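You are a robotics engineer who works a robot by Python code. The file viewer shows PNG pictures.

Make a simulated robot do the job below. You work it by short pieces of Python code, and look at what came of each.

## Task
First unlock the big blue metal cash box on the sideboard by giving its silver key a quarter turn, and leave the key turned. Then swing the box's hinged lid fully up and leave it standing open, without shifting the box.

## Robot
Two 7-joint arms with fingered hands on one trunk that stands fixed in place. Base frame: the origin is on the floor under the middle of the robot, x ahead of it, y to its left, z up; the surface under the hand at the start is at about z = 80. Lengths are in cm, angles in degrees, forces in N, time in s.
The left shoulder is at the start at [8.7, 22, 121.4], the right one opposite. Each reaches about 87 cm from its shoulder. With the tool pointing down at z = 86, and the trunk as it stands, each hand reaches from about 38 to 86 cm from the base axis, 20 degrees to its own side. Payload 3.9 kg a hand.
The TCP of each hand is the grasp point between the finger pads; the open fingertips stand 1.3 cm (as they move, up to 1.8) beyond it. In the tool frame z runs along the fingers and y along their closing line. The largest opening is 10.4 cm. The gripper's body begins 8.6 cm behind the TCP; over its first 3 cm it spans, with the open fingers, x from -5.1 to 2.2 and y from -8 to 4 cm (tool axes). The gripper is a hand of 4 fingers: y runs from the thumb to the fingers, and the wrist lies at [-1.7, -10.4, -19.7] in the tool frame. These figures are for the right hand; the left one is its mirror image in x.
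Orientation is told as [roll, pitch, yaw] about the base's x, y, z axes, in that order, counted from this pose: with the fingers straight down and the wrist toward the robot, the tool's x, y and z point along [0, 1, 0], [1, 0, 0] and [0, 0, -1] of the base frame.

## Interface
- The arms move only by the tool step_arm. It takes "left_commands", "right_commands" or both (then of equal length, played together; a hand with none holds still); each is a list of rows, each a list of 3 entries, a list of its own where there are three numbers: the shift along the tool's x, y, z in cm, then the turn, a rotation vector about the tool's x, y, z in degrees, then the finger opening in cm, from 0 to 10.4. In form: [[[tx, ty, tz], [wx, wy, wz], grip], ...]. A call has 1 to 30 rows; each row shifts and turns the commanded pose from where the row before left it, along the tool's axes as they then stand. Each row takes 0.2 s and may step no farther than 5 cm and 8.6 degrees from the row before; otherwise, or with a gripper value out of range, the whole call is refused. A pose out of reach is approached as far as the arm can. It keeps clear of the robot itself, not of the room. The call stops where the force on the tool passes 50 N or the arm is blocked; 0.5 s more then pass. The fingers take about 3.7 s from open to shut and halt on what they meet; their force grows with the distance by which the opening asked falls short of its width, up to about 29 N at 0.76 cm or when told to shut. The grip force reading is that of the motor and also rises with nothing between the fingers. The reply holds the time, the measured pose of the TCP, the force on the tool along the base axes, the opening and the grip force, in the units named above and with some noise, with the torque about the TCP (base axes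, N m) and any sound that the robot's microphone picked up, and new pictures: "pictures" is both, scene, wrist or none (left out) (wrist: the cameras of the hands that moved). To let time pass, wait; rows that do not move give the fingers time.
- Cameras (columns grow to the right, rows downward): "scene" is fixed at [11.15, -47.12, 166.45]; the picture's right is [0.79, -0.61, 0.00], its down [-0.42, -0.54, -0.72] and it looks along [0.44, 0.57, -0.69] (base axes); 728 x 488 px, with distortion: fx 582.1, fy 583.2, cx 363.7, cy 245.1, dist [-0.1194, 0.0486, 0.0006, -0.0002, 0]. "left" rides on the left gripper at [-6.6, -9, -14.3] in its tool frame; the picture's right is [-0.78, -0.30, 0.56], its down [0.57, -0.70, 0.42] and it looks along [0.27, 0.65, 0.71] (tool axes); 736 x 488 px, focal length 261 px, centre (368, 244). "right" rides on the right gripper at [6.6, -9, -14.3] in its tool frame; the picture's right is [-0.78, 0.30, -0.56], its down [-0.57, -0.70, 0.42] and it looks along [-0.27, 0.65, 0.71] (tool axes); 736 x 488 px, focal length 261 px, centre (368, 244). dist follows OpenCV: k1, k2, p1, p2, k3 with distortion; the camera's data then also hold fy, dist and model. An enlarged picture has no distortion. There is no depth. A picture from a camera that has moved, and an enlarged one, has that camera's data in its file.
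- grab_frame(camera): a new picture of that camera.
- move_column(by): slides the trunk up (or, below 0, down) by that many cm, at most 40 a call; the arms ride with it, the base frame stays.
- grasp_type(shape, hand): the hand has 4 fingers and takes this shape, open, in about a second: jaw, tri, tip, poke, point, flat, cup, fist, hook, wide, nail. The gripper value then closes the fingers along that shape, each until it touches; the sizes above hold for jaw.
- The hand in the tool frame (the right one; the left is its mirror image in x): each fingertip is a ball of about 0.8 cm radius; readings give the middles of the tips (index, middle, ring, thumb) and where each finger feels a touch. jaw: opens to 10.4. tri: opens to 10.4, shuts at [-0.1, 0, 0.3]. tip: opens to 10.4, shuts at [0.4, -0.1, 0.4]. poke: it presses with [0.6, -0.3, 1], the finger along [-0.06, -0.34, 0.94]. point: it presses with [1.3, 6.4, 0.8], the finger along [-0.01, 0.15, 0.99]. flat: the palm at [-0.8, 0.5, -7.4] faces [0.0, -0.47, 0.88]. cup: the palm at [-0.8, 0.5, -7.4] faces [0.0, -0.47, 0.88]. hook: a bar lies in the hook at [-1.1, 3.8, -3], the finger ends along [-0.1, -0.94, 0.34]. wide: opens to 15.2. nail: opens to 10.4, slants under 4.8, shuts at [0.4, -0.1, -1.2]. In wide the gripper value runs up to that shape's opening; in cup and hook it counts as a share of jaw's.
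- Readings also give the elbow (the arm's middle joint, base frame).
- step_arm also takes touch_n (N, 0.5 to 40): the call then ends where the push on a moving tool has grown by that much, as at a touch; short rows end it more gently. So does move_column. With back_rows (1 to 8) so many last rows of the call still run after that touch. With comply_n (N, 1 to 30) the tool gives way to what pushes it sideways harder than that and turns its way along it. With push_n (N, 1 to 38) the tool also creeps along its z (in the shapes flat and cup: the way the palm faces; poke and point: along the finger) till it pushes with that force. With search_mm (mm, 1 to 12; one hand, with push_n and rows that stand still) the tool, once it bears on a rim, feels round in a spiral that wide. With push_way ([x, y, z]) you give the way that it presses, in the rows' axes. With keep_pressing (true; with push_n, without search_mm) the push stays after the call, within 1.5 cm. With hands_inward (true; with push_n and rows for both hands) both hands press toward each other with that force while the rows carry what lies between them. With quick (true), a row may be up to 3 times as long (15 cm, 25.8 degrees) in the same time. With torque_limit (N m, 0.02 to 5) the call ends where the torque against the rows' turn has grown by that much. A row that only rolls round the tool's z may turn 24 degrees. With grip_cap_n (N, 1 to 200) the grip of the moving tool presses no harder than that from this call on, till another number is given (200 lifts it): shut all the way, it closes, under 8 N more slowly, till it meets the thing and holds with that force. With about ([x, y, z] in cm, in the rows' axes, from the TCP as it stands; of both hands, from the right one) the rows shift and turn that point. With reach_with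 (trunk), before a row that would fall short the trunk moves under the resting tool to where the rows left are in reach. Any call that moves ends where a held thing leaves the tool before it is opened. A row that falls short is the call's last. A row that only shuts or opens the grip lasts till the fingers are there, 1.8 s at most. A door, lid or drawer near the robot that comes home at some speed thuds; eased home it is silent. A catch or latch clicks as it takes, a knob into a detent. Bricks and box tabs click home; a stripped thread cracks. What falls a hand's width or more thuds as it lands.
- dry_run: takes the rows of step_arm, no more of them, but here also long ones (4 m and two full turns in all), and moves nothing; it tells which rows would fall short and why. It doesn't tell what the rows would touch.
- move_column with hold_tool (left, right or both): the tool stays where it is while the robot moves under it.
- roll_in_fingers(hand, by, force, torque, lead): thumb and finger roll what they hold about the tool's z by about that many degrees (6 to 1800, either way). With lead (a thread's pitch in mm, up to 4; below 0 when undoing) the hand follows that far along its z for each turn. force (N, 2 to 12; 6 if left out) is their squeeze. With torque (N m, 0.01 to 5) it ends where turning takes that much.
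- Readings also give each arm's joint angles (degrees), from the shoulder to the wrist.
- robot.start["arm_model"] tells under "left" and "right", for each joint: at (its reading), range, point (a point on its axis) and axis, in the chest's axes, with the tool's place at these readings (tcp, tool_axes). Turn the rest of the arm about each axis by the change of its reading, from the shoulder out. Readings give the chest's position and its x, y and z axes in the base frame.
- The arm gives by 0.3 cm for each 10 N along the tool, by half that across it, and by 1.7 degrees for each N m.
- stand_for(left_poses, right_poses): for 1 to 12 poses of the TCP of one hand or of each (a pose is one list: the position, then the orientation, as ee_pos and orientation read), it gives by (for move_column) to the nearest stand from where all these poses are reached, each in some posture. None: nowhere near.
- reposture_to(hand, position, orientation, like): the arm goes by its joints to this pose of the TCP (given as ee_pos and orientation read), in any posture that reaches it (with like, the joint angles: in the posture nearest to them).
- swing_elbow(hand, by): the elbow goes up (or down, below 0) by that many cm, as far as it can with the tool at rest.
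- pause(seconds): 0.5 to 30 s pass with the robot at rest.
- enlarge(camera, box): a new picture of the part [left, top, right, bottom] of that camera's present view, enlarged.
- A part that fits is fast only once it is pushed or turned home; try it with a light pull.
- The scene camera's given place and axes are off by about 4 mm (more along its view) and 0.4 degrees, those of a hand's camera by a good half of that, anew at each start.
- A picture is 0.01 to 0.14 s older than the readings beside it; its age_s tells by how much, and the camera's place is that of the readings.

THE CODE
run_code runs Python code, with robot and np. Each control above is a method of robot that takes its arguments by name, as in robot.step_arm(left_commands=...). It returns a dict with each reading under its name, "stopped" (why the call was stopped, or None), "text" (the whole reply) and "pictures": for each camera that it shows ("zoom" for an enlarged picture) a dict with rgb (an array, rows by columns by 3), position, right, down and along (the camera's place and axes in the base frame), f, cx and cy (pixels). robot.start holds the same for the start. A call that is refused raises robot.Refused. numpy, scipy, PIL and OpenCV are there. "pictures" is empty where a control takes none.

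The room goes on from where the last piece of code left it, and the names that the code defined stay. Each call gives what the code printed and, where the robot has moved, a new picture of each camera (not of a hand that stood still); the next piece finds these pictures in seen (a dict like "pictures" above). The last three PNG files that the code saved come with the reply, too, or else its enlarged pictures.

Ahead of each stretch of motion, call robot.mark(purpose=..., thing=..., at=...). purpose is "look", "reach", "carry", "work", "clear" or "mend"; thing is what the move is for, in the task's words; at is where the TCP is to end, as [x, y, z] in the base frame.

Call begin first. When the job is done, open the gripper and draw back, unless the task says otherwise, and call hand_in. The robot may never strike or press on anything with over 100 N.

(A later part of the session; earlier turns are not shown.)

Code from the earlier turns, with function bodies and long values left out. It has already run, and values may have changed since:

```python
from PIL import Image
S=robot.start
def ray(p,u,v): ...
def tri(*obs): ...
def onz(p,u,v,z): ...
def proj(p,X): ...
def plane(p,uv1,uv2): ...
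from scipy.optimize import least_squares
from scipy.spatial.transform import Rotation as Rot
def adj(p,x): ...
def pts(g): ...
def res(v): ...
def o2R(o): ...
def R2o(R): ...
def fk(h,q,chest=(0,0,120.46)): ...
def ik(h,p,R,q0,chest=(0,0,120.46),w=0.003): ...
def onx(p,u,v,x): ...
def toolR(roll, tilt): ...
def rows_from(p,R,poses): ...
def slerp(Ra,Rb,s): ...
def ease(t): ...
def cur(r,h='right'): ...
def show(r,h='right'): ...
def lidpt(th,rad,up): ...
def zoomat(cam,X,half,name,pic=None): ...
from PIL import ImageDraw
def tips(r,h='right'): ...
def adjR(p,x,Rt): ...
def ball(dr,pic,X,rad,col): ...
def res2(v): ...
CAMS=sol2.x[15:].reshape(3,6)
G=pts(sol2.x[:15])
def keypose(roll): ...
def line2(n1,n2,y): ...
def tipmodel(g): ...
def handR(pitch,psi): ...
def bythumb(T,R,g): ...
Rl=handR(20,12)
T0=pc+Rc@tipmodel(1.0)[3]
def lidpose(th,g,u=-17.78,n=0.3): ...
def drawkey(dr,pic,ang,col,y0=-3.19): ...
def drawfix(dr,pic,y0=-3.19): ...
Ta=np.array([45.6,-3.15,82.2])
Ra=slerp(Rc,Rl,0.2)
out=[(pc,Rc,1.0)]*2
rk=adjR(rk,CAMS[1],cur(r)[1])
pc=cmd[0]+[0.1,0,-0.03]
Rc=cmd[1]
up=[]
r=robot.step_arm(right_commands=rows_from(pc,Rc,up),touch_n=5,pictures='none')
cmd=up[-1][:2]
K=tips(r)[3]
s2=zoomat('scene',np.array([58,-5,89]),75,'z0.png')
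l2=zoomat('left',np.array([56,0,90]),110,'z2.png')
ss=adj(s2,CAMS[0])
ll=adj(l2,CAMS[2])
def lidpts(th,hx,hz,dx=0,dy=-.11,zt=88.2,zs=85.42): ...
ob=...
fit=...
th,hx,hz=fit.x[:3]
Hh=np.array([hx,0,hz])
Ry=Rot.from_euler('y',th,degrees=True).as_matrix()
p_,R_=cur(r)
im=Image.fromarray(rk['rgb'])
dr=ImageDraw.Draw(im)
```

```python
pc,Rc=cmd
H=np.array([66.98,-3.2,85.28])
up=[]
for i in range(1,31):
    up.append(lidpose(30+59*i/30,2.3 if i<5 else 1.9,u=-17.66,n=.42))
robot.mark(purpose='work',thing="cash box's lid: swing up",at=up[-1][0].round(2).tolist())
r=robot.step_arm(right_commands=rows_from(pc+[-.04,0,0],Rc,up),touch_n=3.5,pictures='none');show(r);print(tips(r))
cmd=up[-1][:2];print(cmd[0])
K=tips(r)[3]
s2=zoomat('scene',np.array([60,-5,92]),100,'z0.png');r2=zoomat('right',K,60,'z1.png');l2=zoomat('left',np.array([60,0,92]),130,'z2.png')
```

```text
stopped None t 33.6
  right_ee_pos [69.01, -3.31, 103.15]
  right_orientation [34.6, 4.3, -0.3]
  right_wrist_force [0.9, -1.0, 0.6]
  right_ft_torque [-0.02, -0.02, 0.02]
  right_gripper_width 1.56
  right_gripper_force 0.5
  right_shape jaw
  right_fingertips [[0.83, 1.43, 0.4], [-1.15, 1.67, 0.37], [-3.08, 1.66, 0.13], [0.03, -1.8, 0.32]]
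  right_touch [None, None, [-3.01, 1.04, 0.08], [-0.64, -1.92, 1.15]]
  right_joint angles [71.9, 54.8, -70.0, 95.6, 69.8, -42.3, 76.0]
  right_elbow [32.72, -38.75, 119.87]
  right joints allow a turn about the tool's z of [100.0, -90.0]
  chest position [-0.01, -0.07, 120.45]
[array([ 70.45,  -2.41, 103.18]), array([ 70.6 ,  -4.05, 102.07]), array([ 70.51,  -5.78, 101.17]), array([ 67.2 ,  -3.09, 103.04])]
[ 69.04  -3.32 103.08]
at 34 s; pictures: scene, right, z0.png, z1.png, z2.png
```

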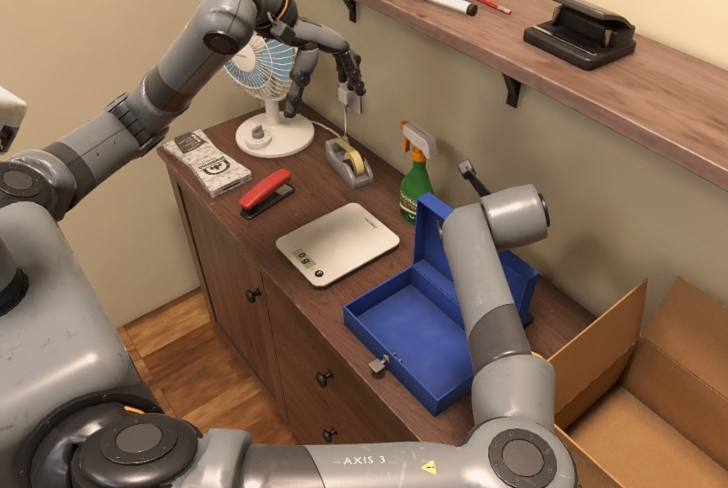

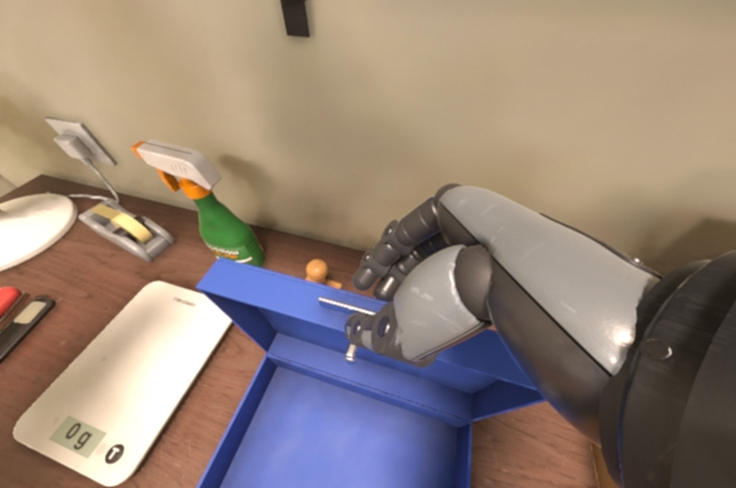

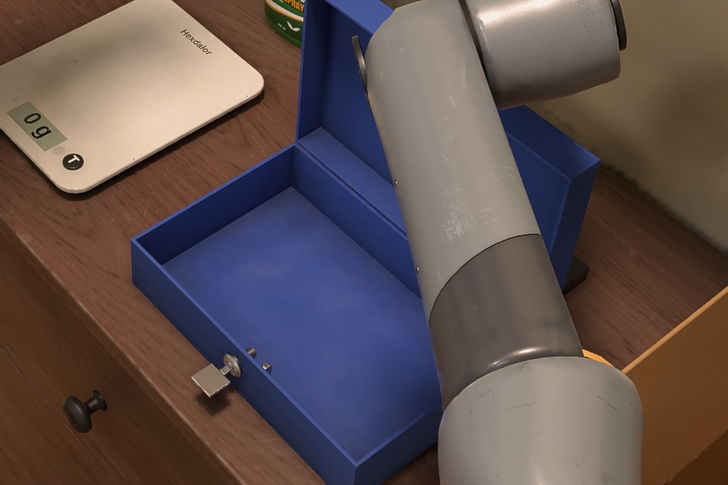

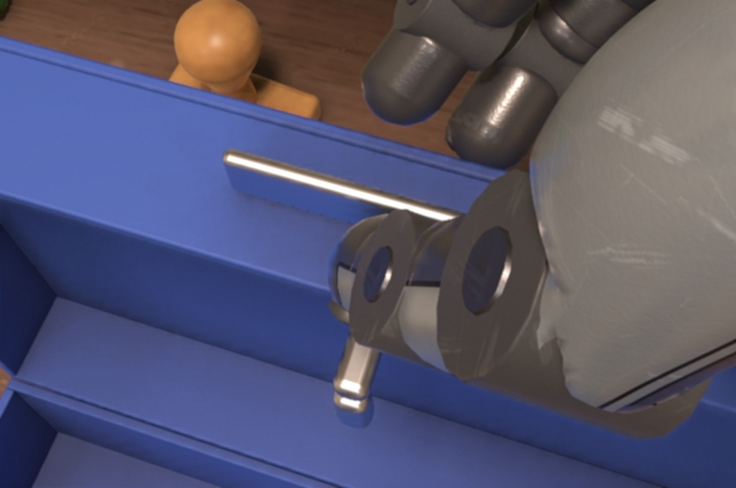

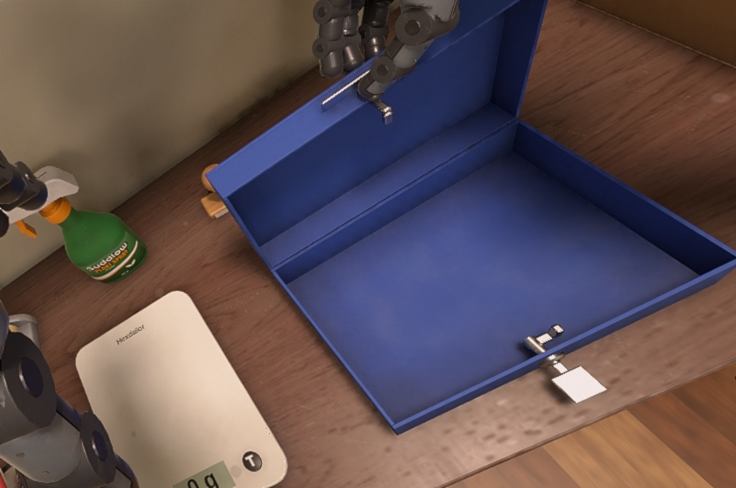

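```python
def tipmodel2(g):
    A_=np.array([[.83,1.5,.4],[-1.15,1.65,.4],[-3.08,1.66,.05],[0,-1.8,.32]]);B_=np.array(S['right_fingertips'])
    s=(g-1.56)/(10.36-1.56);T=A_+(B_-A_)*s;T[:,2]+=4*s*(1-s)*.25;return T
pc,Rc=cmd;Th0=pc+Rc@tipmodel2(1.56)[3]
back=[];q=np.array(r['right_joint angles'])
for i in range(1,21):
    s=i/20;g=1.9+(8.5-1.9)*s;R_=handR(94+11*s,34.7+5.3*s)
    T=Th0+np.array([0,0,.25])*min(1,i/3)
    back.append((T-R_@tipmodel2(g)[3],R_,g))
    if i%4==0 or i==1:
        ring=back[-1][0]+R_@tipmodel2(g)[2]-H;rad=np.hypot(ring[0],ring[2])
        q,er=ik('right',*back[-1][:2],q);J=fk('right',q)[2]
        print(i,'u',np.sqrt(rad**2-3.6**2).round(2),'th',(90+np.degrees(np.arctan2(ring[0],ring[2])-np.arcsin(3.6/rad))).round(1),'wrist',J[5],'elbow',J[3])
q=np.array(r['right_joint angles']);J=fk('right',q)[2]
dq=q.copy();dq[5]+=1;ax6=Rot.from_matrix(fk('right',dq)[1]@fk('right',q)[1].T).as_rotvec();ax6/=np.linalg.norm(ax6)
sc=adj(seen['scene'],CAMS[0]);print(J[5],ax6,[(k,proj(sc,J[5]+k*ax6)) for k in(-10,-5,0,5,10)])
ax7=(J[6]-J[5])/np.linalg.norm(J[6]-J[5]);print(ax7,proj(sc,J[5]-5*ax7))
```

```text
1 u 16.01 th 92.2 wrist [ 60.15 -15.99 119.11] elbow [ 32.85 -38.29 120.02]
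4 u 16.15 th 95.4 wrist [ 61.07 -16.24 119.29] elbow [ 33.18 -37.81 120.07]
8 u 16.1 th 99.7 wrist [ 62.28 -16.54 119.21] elbow [ 33.62 -37.1  119.94]
12 u 16.05 th 104.0 wrist [ 63.47 -16.81 119.03] elbow [ 34.08 -36.32 119.74]
16 u 16.0 th 108.4 wrist [ 64.63 -17.05 118.74] elbow [ 34.53 -35.45 119.49]
20 u 15.95 th 112.9 wrist [ 65.75 -17.25 118.34] elbow [ 34.98 -34.51 119.2 ]
[ 59.55 -15.84 119.07] [ 0.8  -0.53  0.29] [(-10, array([438.75, 236.48])), (-5, array([477.42, 226.28])), (0, array([516.52, 215.95])), (5, array([555.94, 205.53])), (10, array([595.57, 195.04]))]
[ 0.55  0.45 -0.7 ] [520.75 212.84]
at 34 s; pictures: none, as the robot has not moved
```

```python
back=[]
for i in range(1,21):
    s=i/20;g=1.9+(8.7-1.9)*s;R_=handR(94+11.5*s,34.7+5.3*s)
    T=Th0+np.array([0,0,.25])*min(1,i/3)+np.array([-.25,0,0])*max(0,1-i/6)
    back.append((T-R_@tipmodel2(g)[3],R_,g))
robot.mark(purpose='work',thing="cash box's lid: ease back onto its stop",at=back[-1][0].round(2).tolist())
r=robot.step_arm(right_commands=rows_from(pc,Rc,back),touch_n=3,pictures='none');show(r);print(tips(r))
cmd=back[-1][:2];print(cmd[0])
s2=zoomat('scene',np.array([62,-5,95]),110,'z0.png');r2=zoomat('right',cur(r)[0],110,'z1.png');l2=zoomat('left',np.array([64,0,95]),130,'z2.png')
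```

```text
stopped None t 38.1
  right_ee_pos [72.23, -3.3, 102.13]
  right_orientation [40.3, 15.5, 0.1]
  right_wrist_force [0.5, -0.4, 1.4]
  right_ft_torque [0.0, 0.0, 0.0]
  right_gripper_width 8.81
  right_gripper_force 0.0
  right_shape jaw
  right_fingertips [[1.13, 5.14, 0.46], [-1.08, 5.17, 0.43], [-3.33, 5.07, 0.21], [0.03, -5.28, 0.32]]
  right_joint angles [74.5, 45.6, -66.7, 75.7, 91.4, -48.3, 60.3]
  right_elbow [35.17, -34.5, 119.56]
  right joints allow a turn about the tool's z of [60.0, -60.0]
  chest position [-0.02, -0.07, 120.45]
[array([ 77.28,  -2.13, 101.12]), array([76.94, -3.84, 99.76]), array([76.5 , -5.7 , 98.55]), array([ 67.08,  -3.08, 103.32])]
[ 72.29  -3.32 102.05]
at 38 s; pictures: scene, right, z0.png, z1.png, z2.png
```

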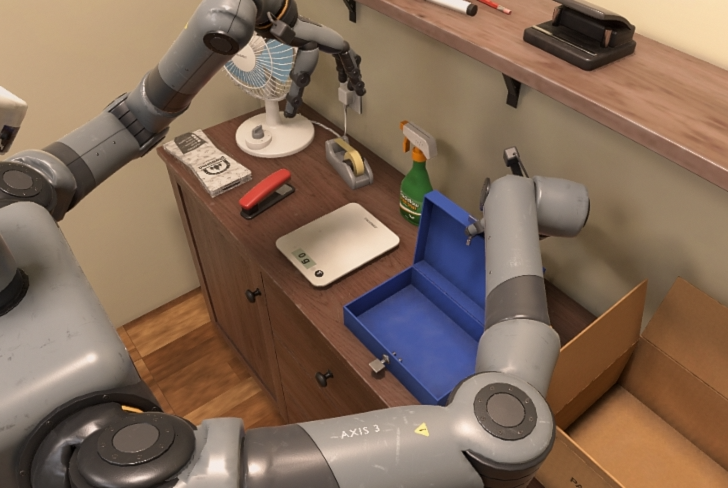

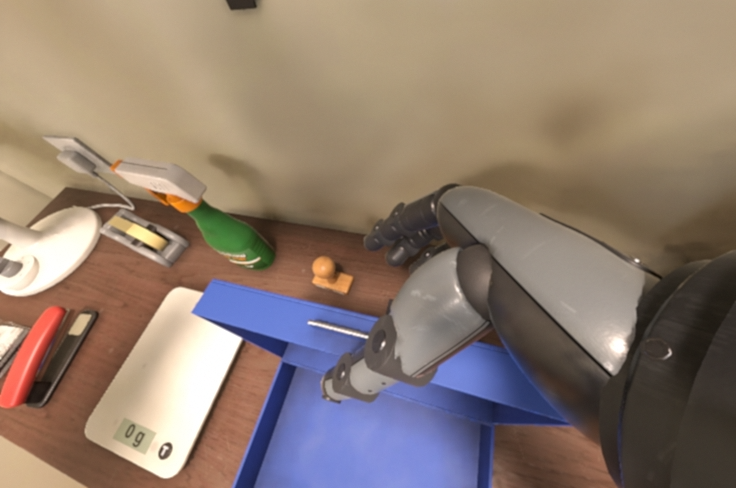

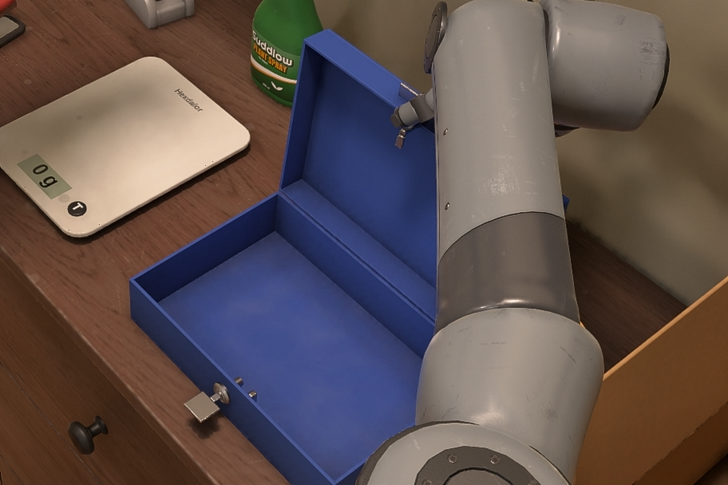

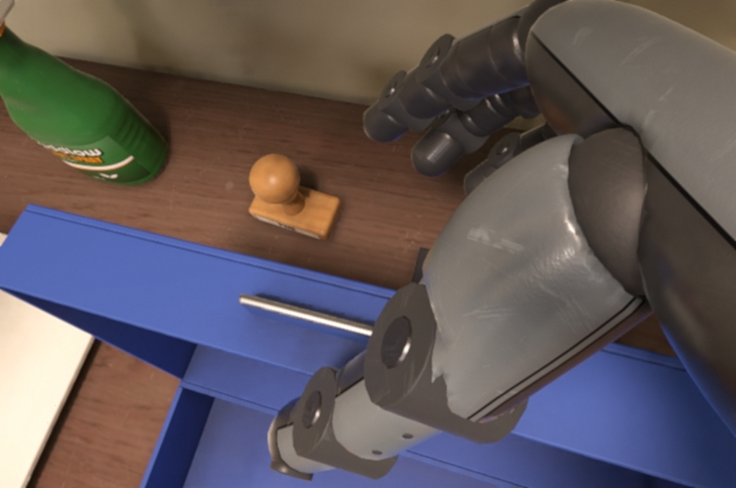

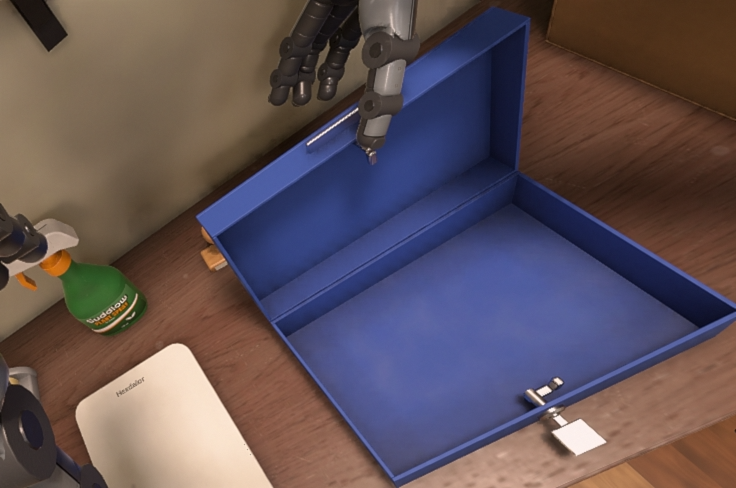

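```python
ss=adj(s2,CAMS[0]);ll=adj(l2,CAMS[2])
ob=[(ss,'FLt',329,29),(ss,'FLs',305,39),(ll,'FLt',196,216),(ll,'FLs',212,236),(ll,'FRt',497,6),(ll,'FRs',530,18)]
fit=least_squares(lambda v:np.concatenate([proj(p_,lidpts(v[0],66.98,85.3,0,-.1,88.16,85.38)[k])-[u,w] for p_,k,u,w in ob]),[95])
print(fit.x,fit.fun)
print('body',proj(ss,G['FLb']+[0,-.11,0]),proj(ss,np.r_[G['FLb'][:2],85.42]+[0,-.11,0]),proj(ll,np.r_[G['BRt'][:2],85.42]+[0,-.11,0]))
```

```text
[95.2] [ 1.43 -0.23  0.76  0.38  1.35 -1.85  1.31 -1.81 -0.86 -0.4   3.05 -0.78]
body [131.   317.36] [129.43 278.85] [520.62 170.2 ]
at 38 s; pictures: none, as the robot has not moved
```

```python
pc,Rc=cmd
B=[pc,np.array([72.6,-3.8,109.5]),np.array([70,-5,111]),np.array([53,-9,111])]
away=[];q=np.array(r['right_joint angles'])
for i in range(1,21):
    s=ease(i/20);p_=(1-s)**3*B[0]+3*s*(1-s)**2*B[1]+3*s*s*(1-s)*B[2]+s**3*B[3]
    R_=handR(105.5-38*(1-(1-s)**3),40-15*s*s);away.append((p_,R_,8.7))
    q,er=ik('right',p_,R_,q);J=fk('right',q)[2];T=[p_+R_@np.array(t) for t in r['right_fingertips']]
    if i%2==0:print(i,'ring',T[2].round(1),'thumb',T[3].round(1),'wrist',J[5].round(1),'elbow',J[3].round(0))
rows=rows_from(pc,Rc,away);print(max(np.linalg.norm(x[0]) for x in rows),max(np.linalg.norm(x[1]) for x in rows))
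print(robot.dry_run(right_commands=rows)['text'])
```

```text
2 ring [76.8 -5.8 99.3] thumb [ 67.1  -3.1 103.6] wrist [ 65.1 -17.3 118.6] elbow [ 35. -35. 120.]
4 ring [ 77.1  -5.9 101.5] thumb [ 67.   -3.3 104.4] wrist [ 63.1 -17.4 119. ] elbow [ 34. -37. 120.]
6 ring [ 77.2  -6.2 104.2] thumb [ 66.7  -3.5 105.5] wrist [ 60.5 -17.5 119.4] elbow [ 32. -39. 119.]
8 ring [ 76.5  -6.7 106.8] thumb [ 65.9  -4.  106.6] wrist [ 57.8 -17.6 119.8] elbow [ 31. -40. 118.]
10 ring [ 74.6  -7.4 108.8] thumb [ 64.2  -4.6 107.5] wrist [ 54.7 -17.8 120.3] elbow [ 29. -42. 117.]
12 ring [ 71.6  -8.4 110.2] thumb [ 61.3  -5.5 108.1] wrist [ 50.9 -18.  120.9] elbow [ 27. -44. 117.]
14 ring [ 67.5  -9.5 110.9] thumb [ 57.3  -6.6 108.5] wrist [ 46.4 -18.3 121.7] elbow [ 25. -46. 118.]
16 ring [ 63.2 -10.7 111.3] thumb [ 53.1  -7.7 108.7] wrist [ 41.9 -18.5 122.3] elbow [ 22. -48. 119.]
18 ring [ 59.7 -11.6 111.4] thumb [ 49.6  -8.5 108.7] wrist [ 38.3 -18.7 122.7] elbow [ 20. -49. 121.]
20 ring [ 58.3 -11.9 111.5] thumb [ 48.2  -8.8 108.7] wrist [ 36.8 -18.8 122.8] elbow [ 19. -49. 121.]
2.229381528585899 4.52621972290343
every row is in reach
right fingertips at the last pose, as now bent (base frame): [[57.6, -7.8, 113.1], [58.0, -9.8, 112.3], [58.2, -12.0, 111.6], [48.1, -8.8, 108.8]]
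at 38 s; pictures: scene
```

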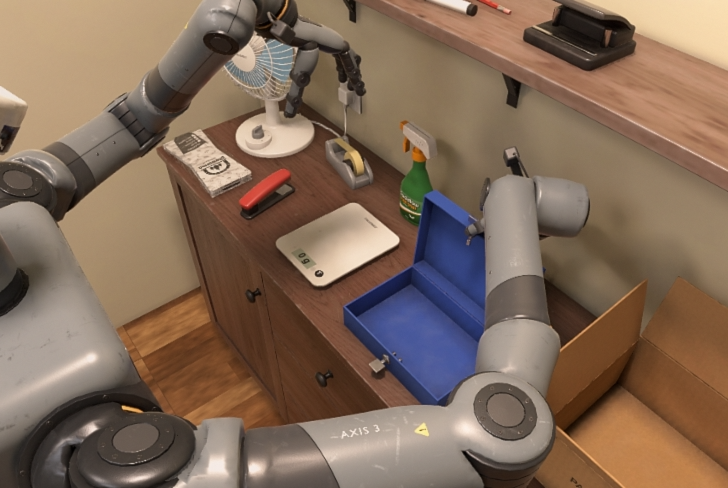

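```python
robot.mark(purpose='clear',thing="cash box's lid",at=away[-1][0].round(2).tolist())
r=robot.step_arm(right_commands=rows,pictures='both');show(r)
s3=zoomat('scene',np.array([48.5,-3.2,83]),25,'z0.png');l3=zoomat('left',np.array([64,0,95]),130,'z1.png')
pic=adj(s3,CAMS[0]);im=Image.fromarray(pic['rgb']);dr=ImageDraw.Draw(im);drawkey(dr,pic,90,'lime');im.save('z0.png')
```

```text
stopped None t 42.6
  right_ee_pos [52.86, -8.95, 110.88]
  right_orientation [24.8, -22.5, 0.0]
  right_wrist_force [0.2, -0.2, 1.3]
  right_ft_torque [-0.01, 0.02, 0.02]
  right_gripper_width 8.85
  right_gripper_force 0.1
  right_shape jaw
  right_fingertips [[1.13, 5.14, 0.46], [-1.08, 5.17, 0.43], [-3.33, 5.07, 0.21], [0.03, -5.28, 0.32]]
  right_joint angles [49.5, 86.2, -55.2, 143.9, 23.0, -49.1, 102.1]
  right_elbow [19.2, -48.91, 122.09]
  right joints allow a turn about the tool's z of [90.0, -50.0]
  chest position [-0.04, -0.06, 120.41]
at 43 s; pictures: scene, right, z1.png, z0.png
```

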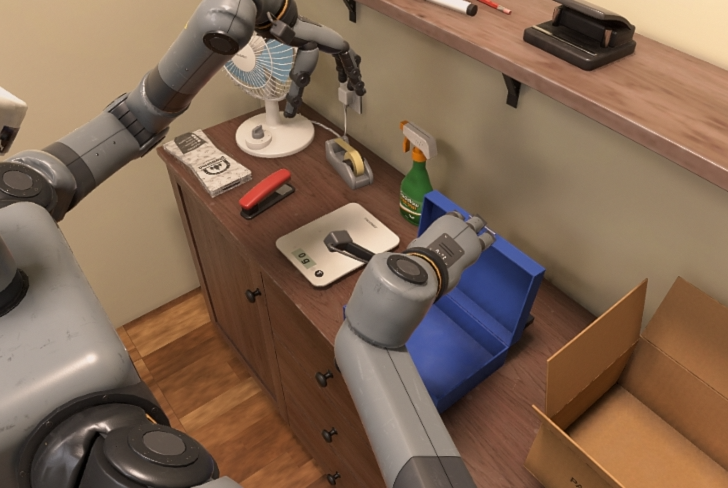

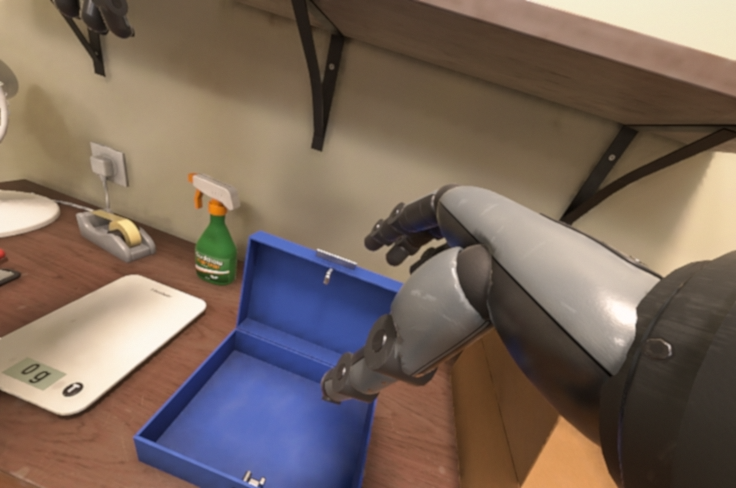

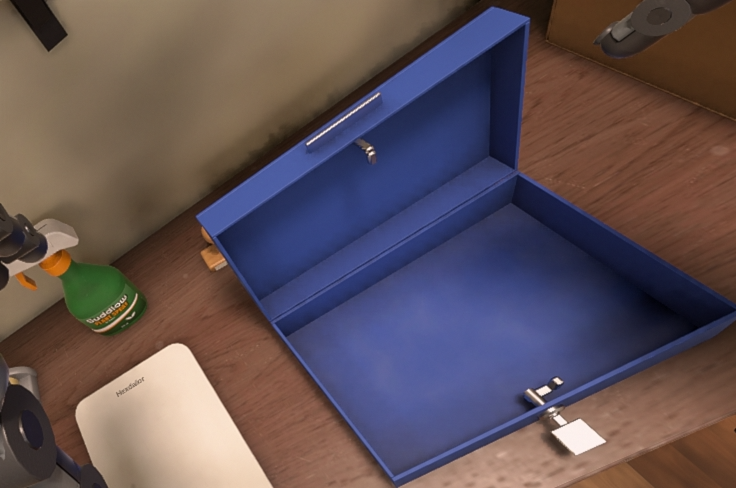

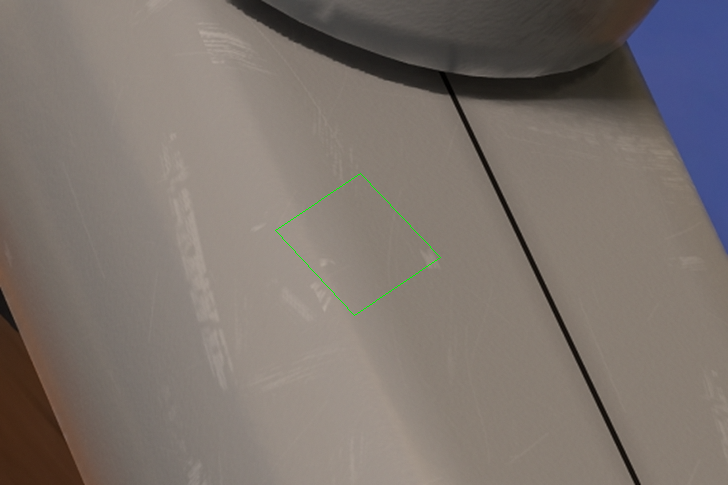

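Request:
hand_in()

```text
Handed in.
```

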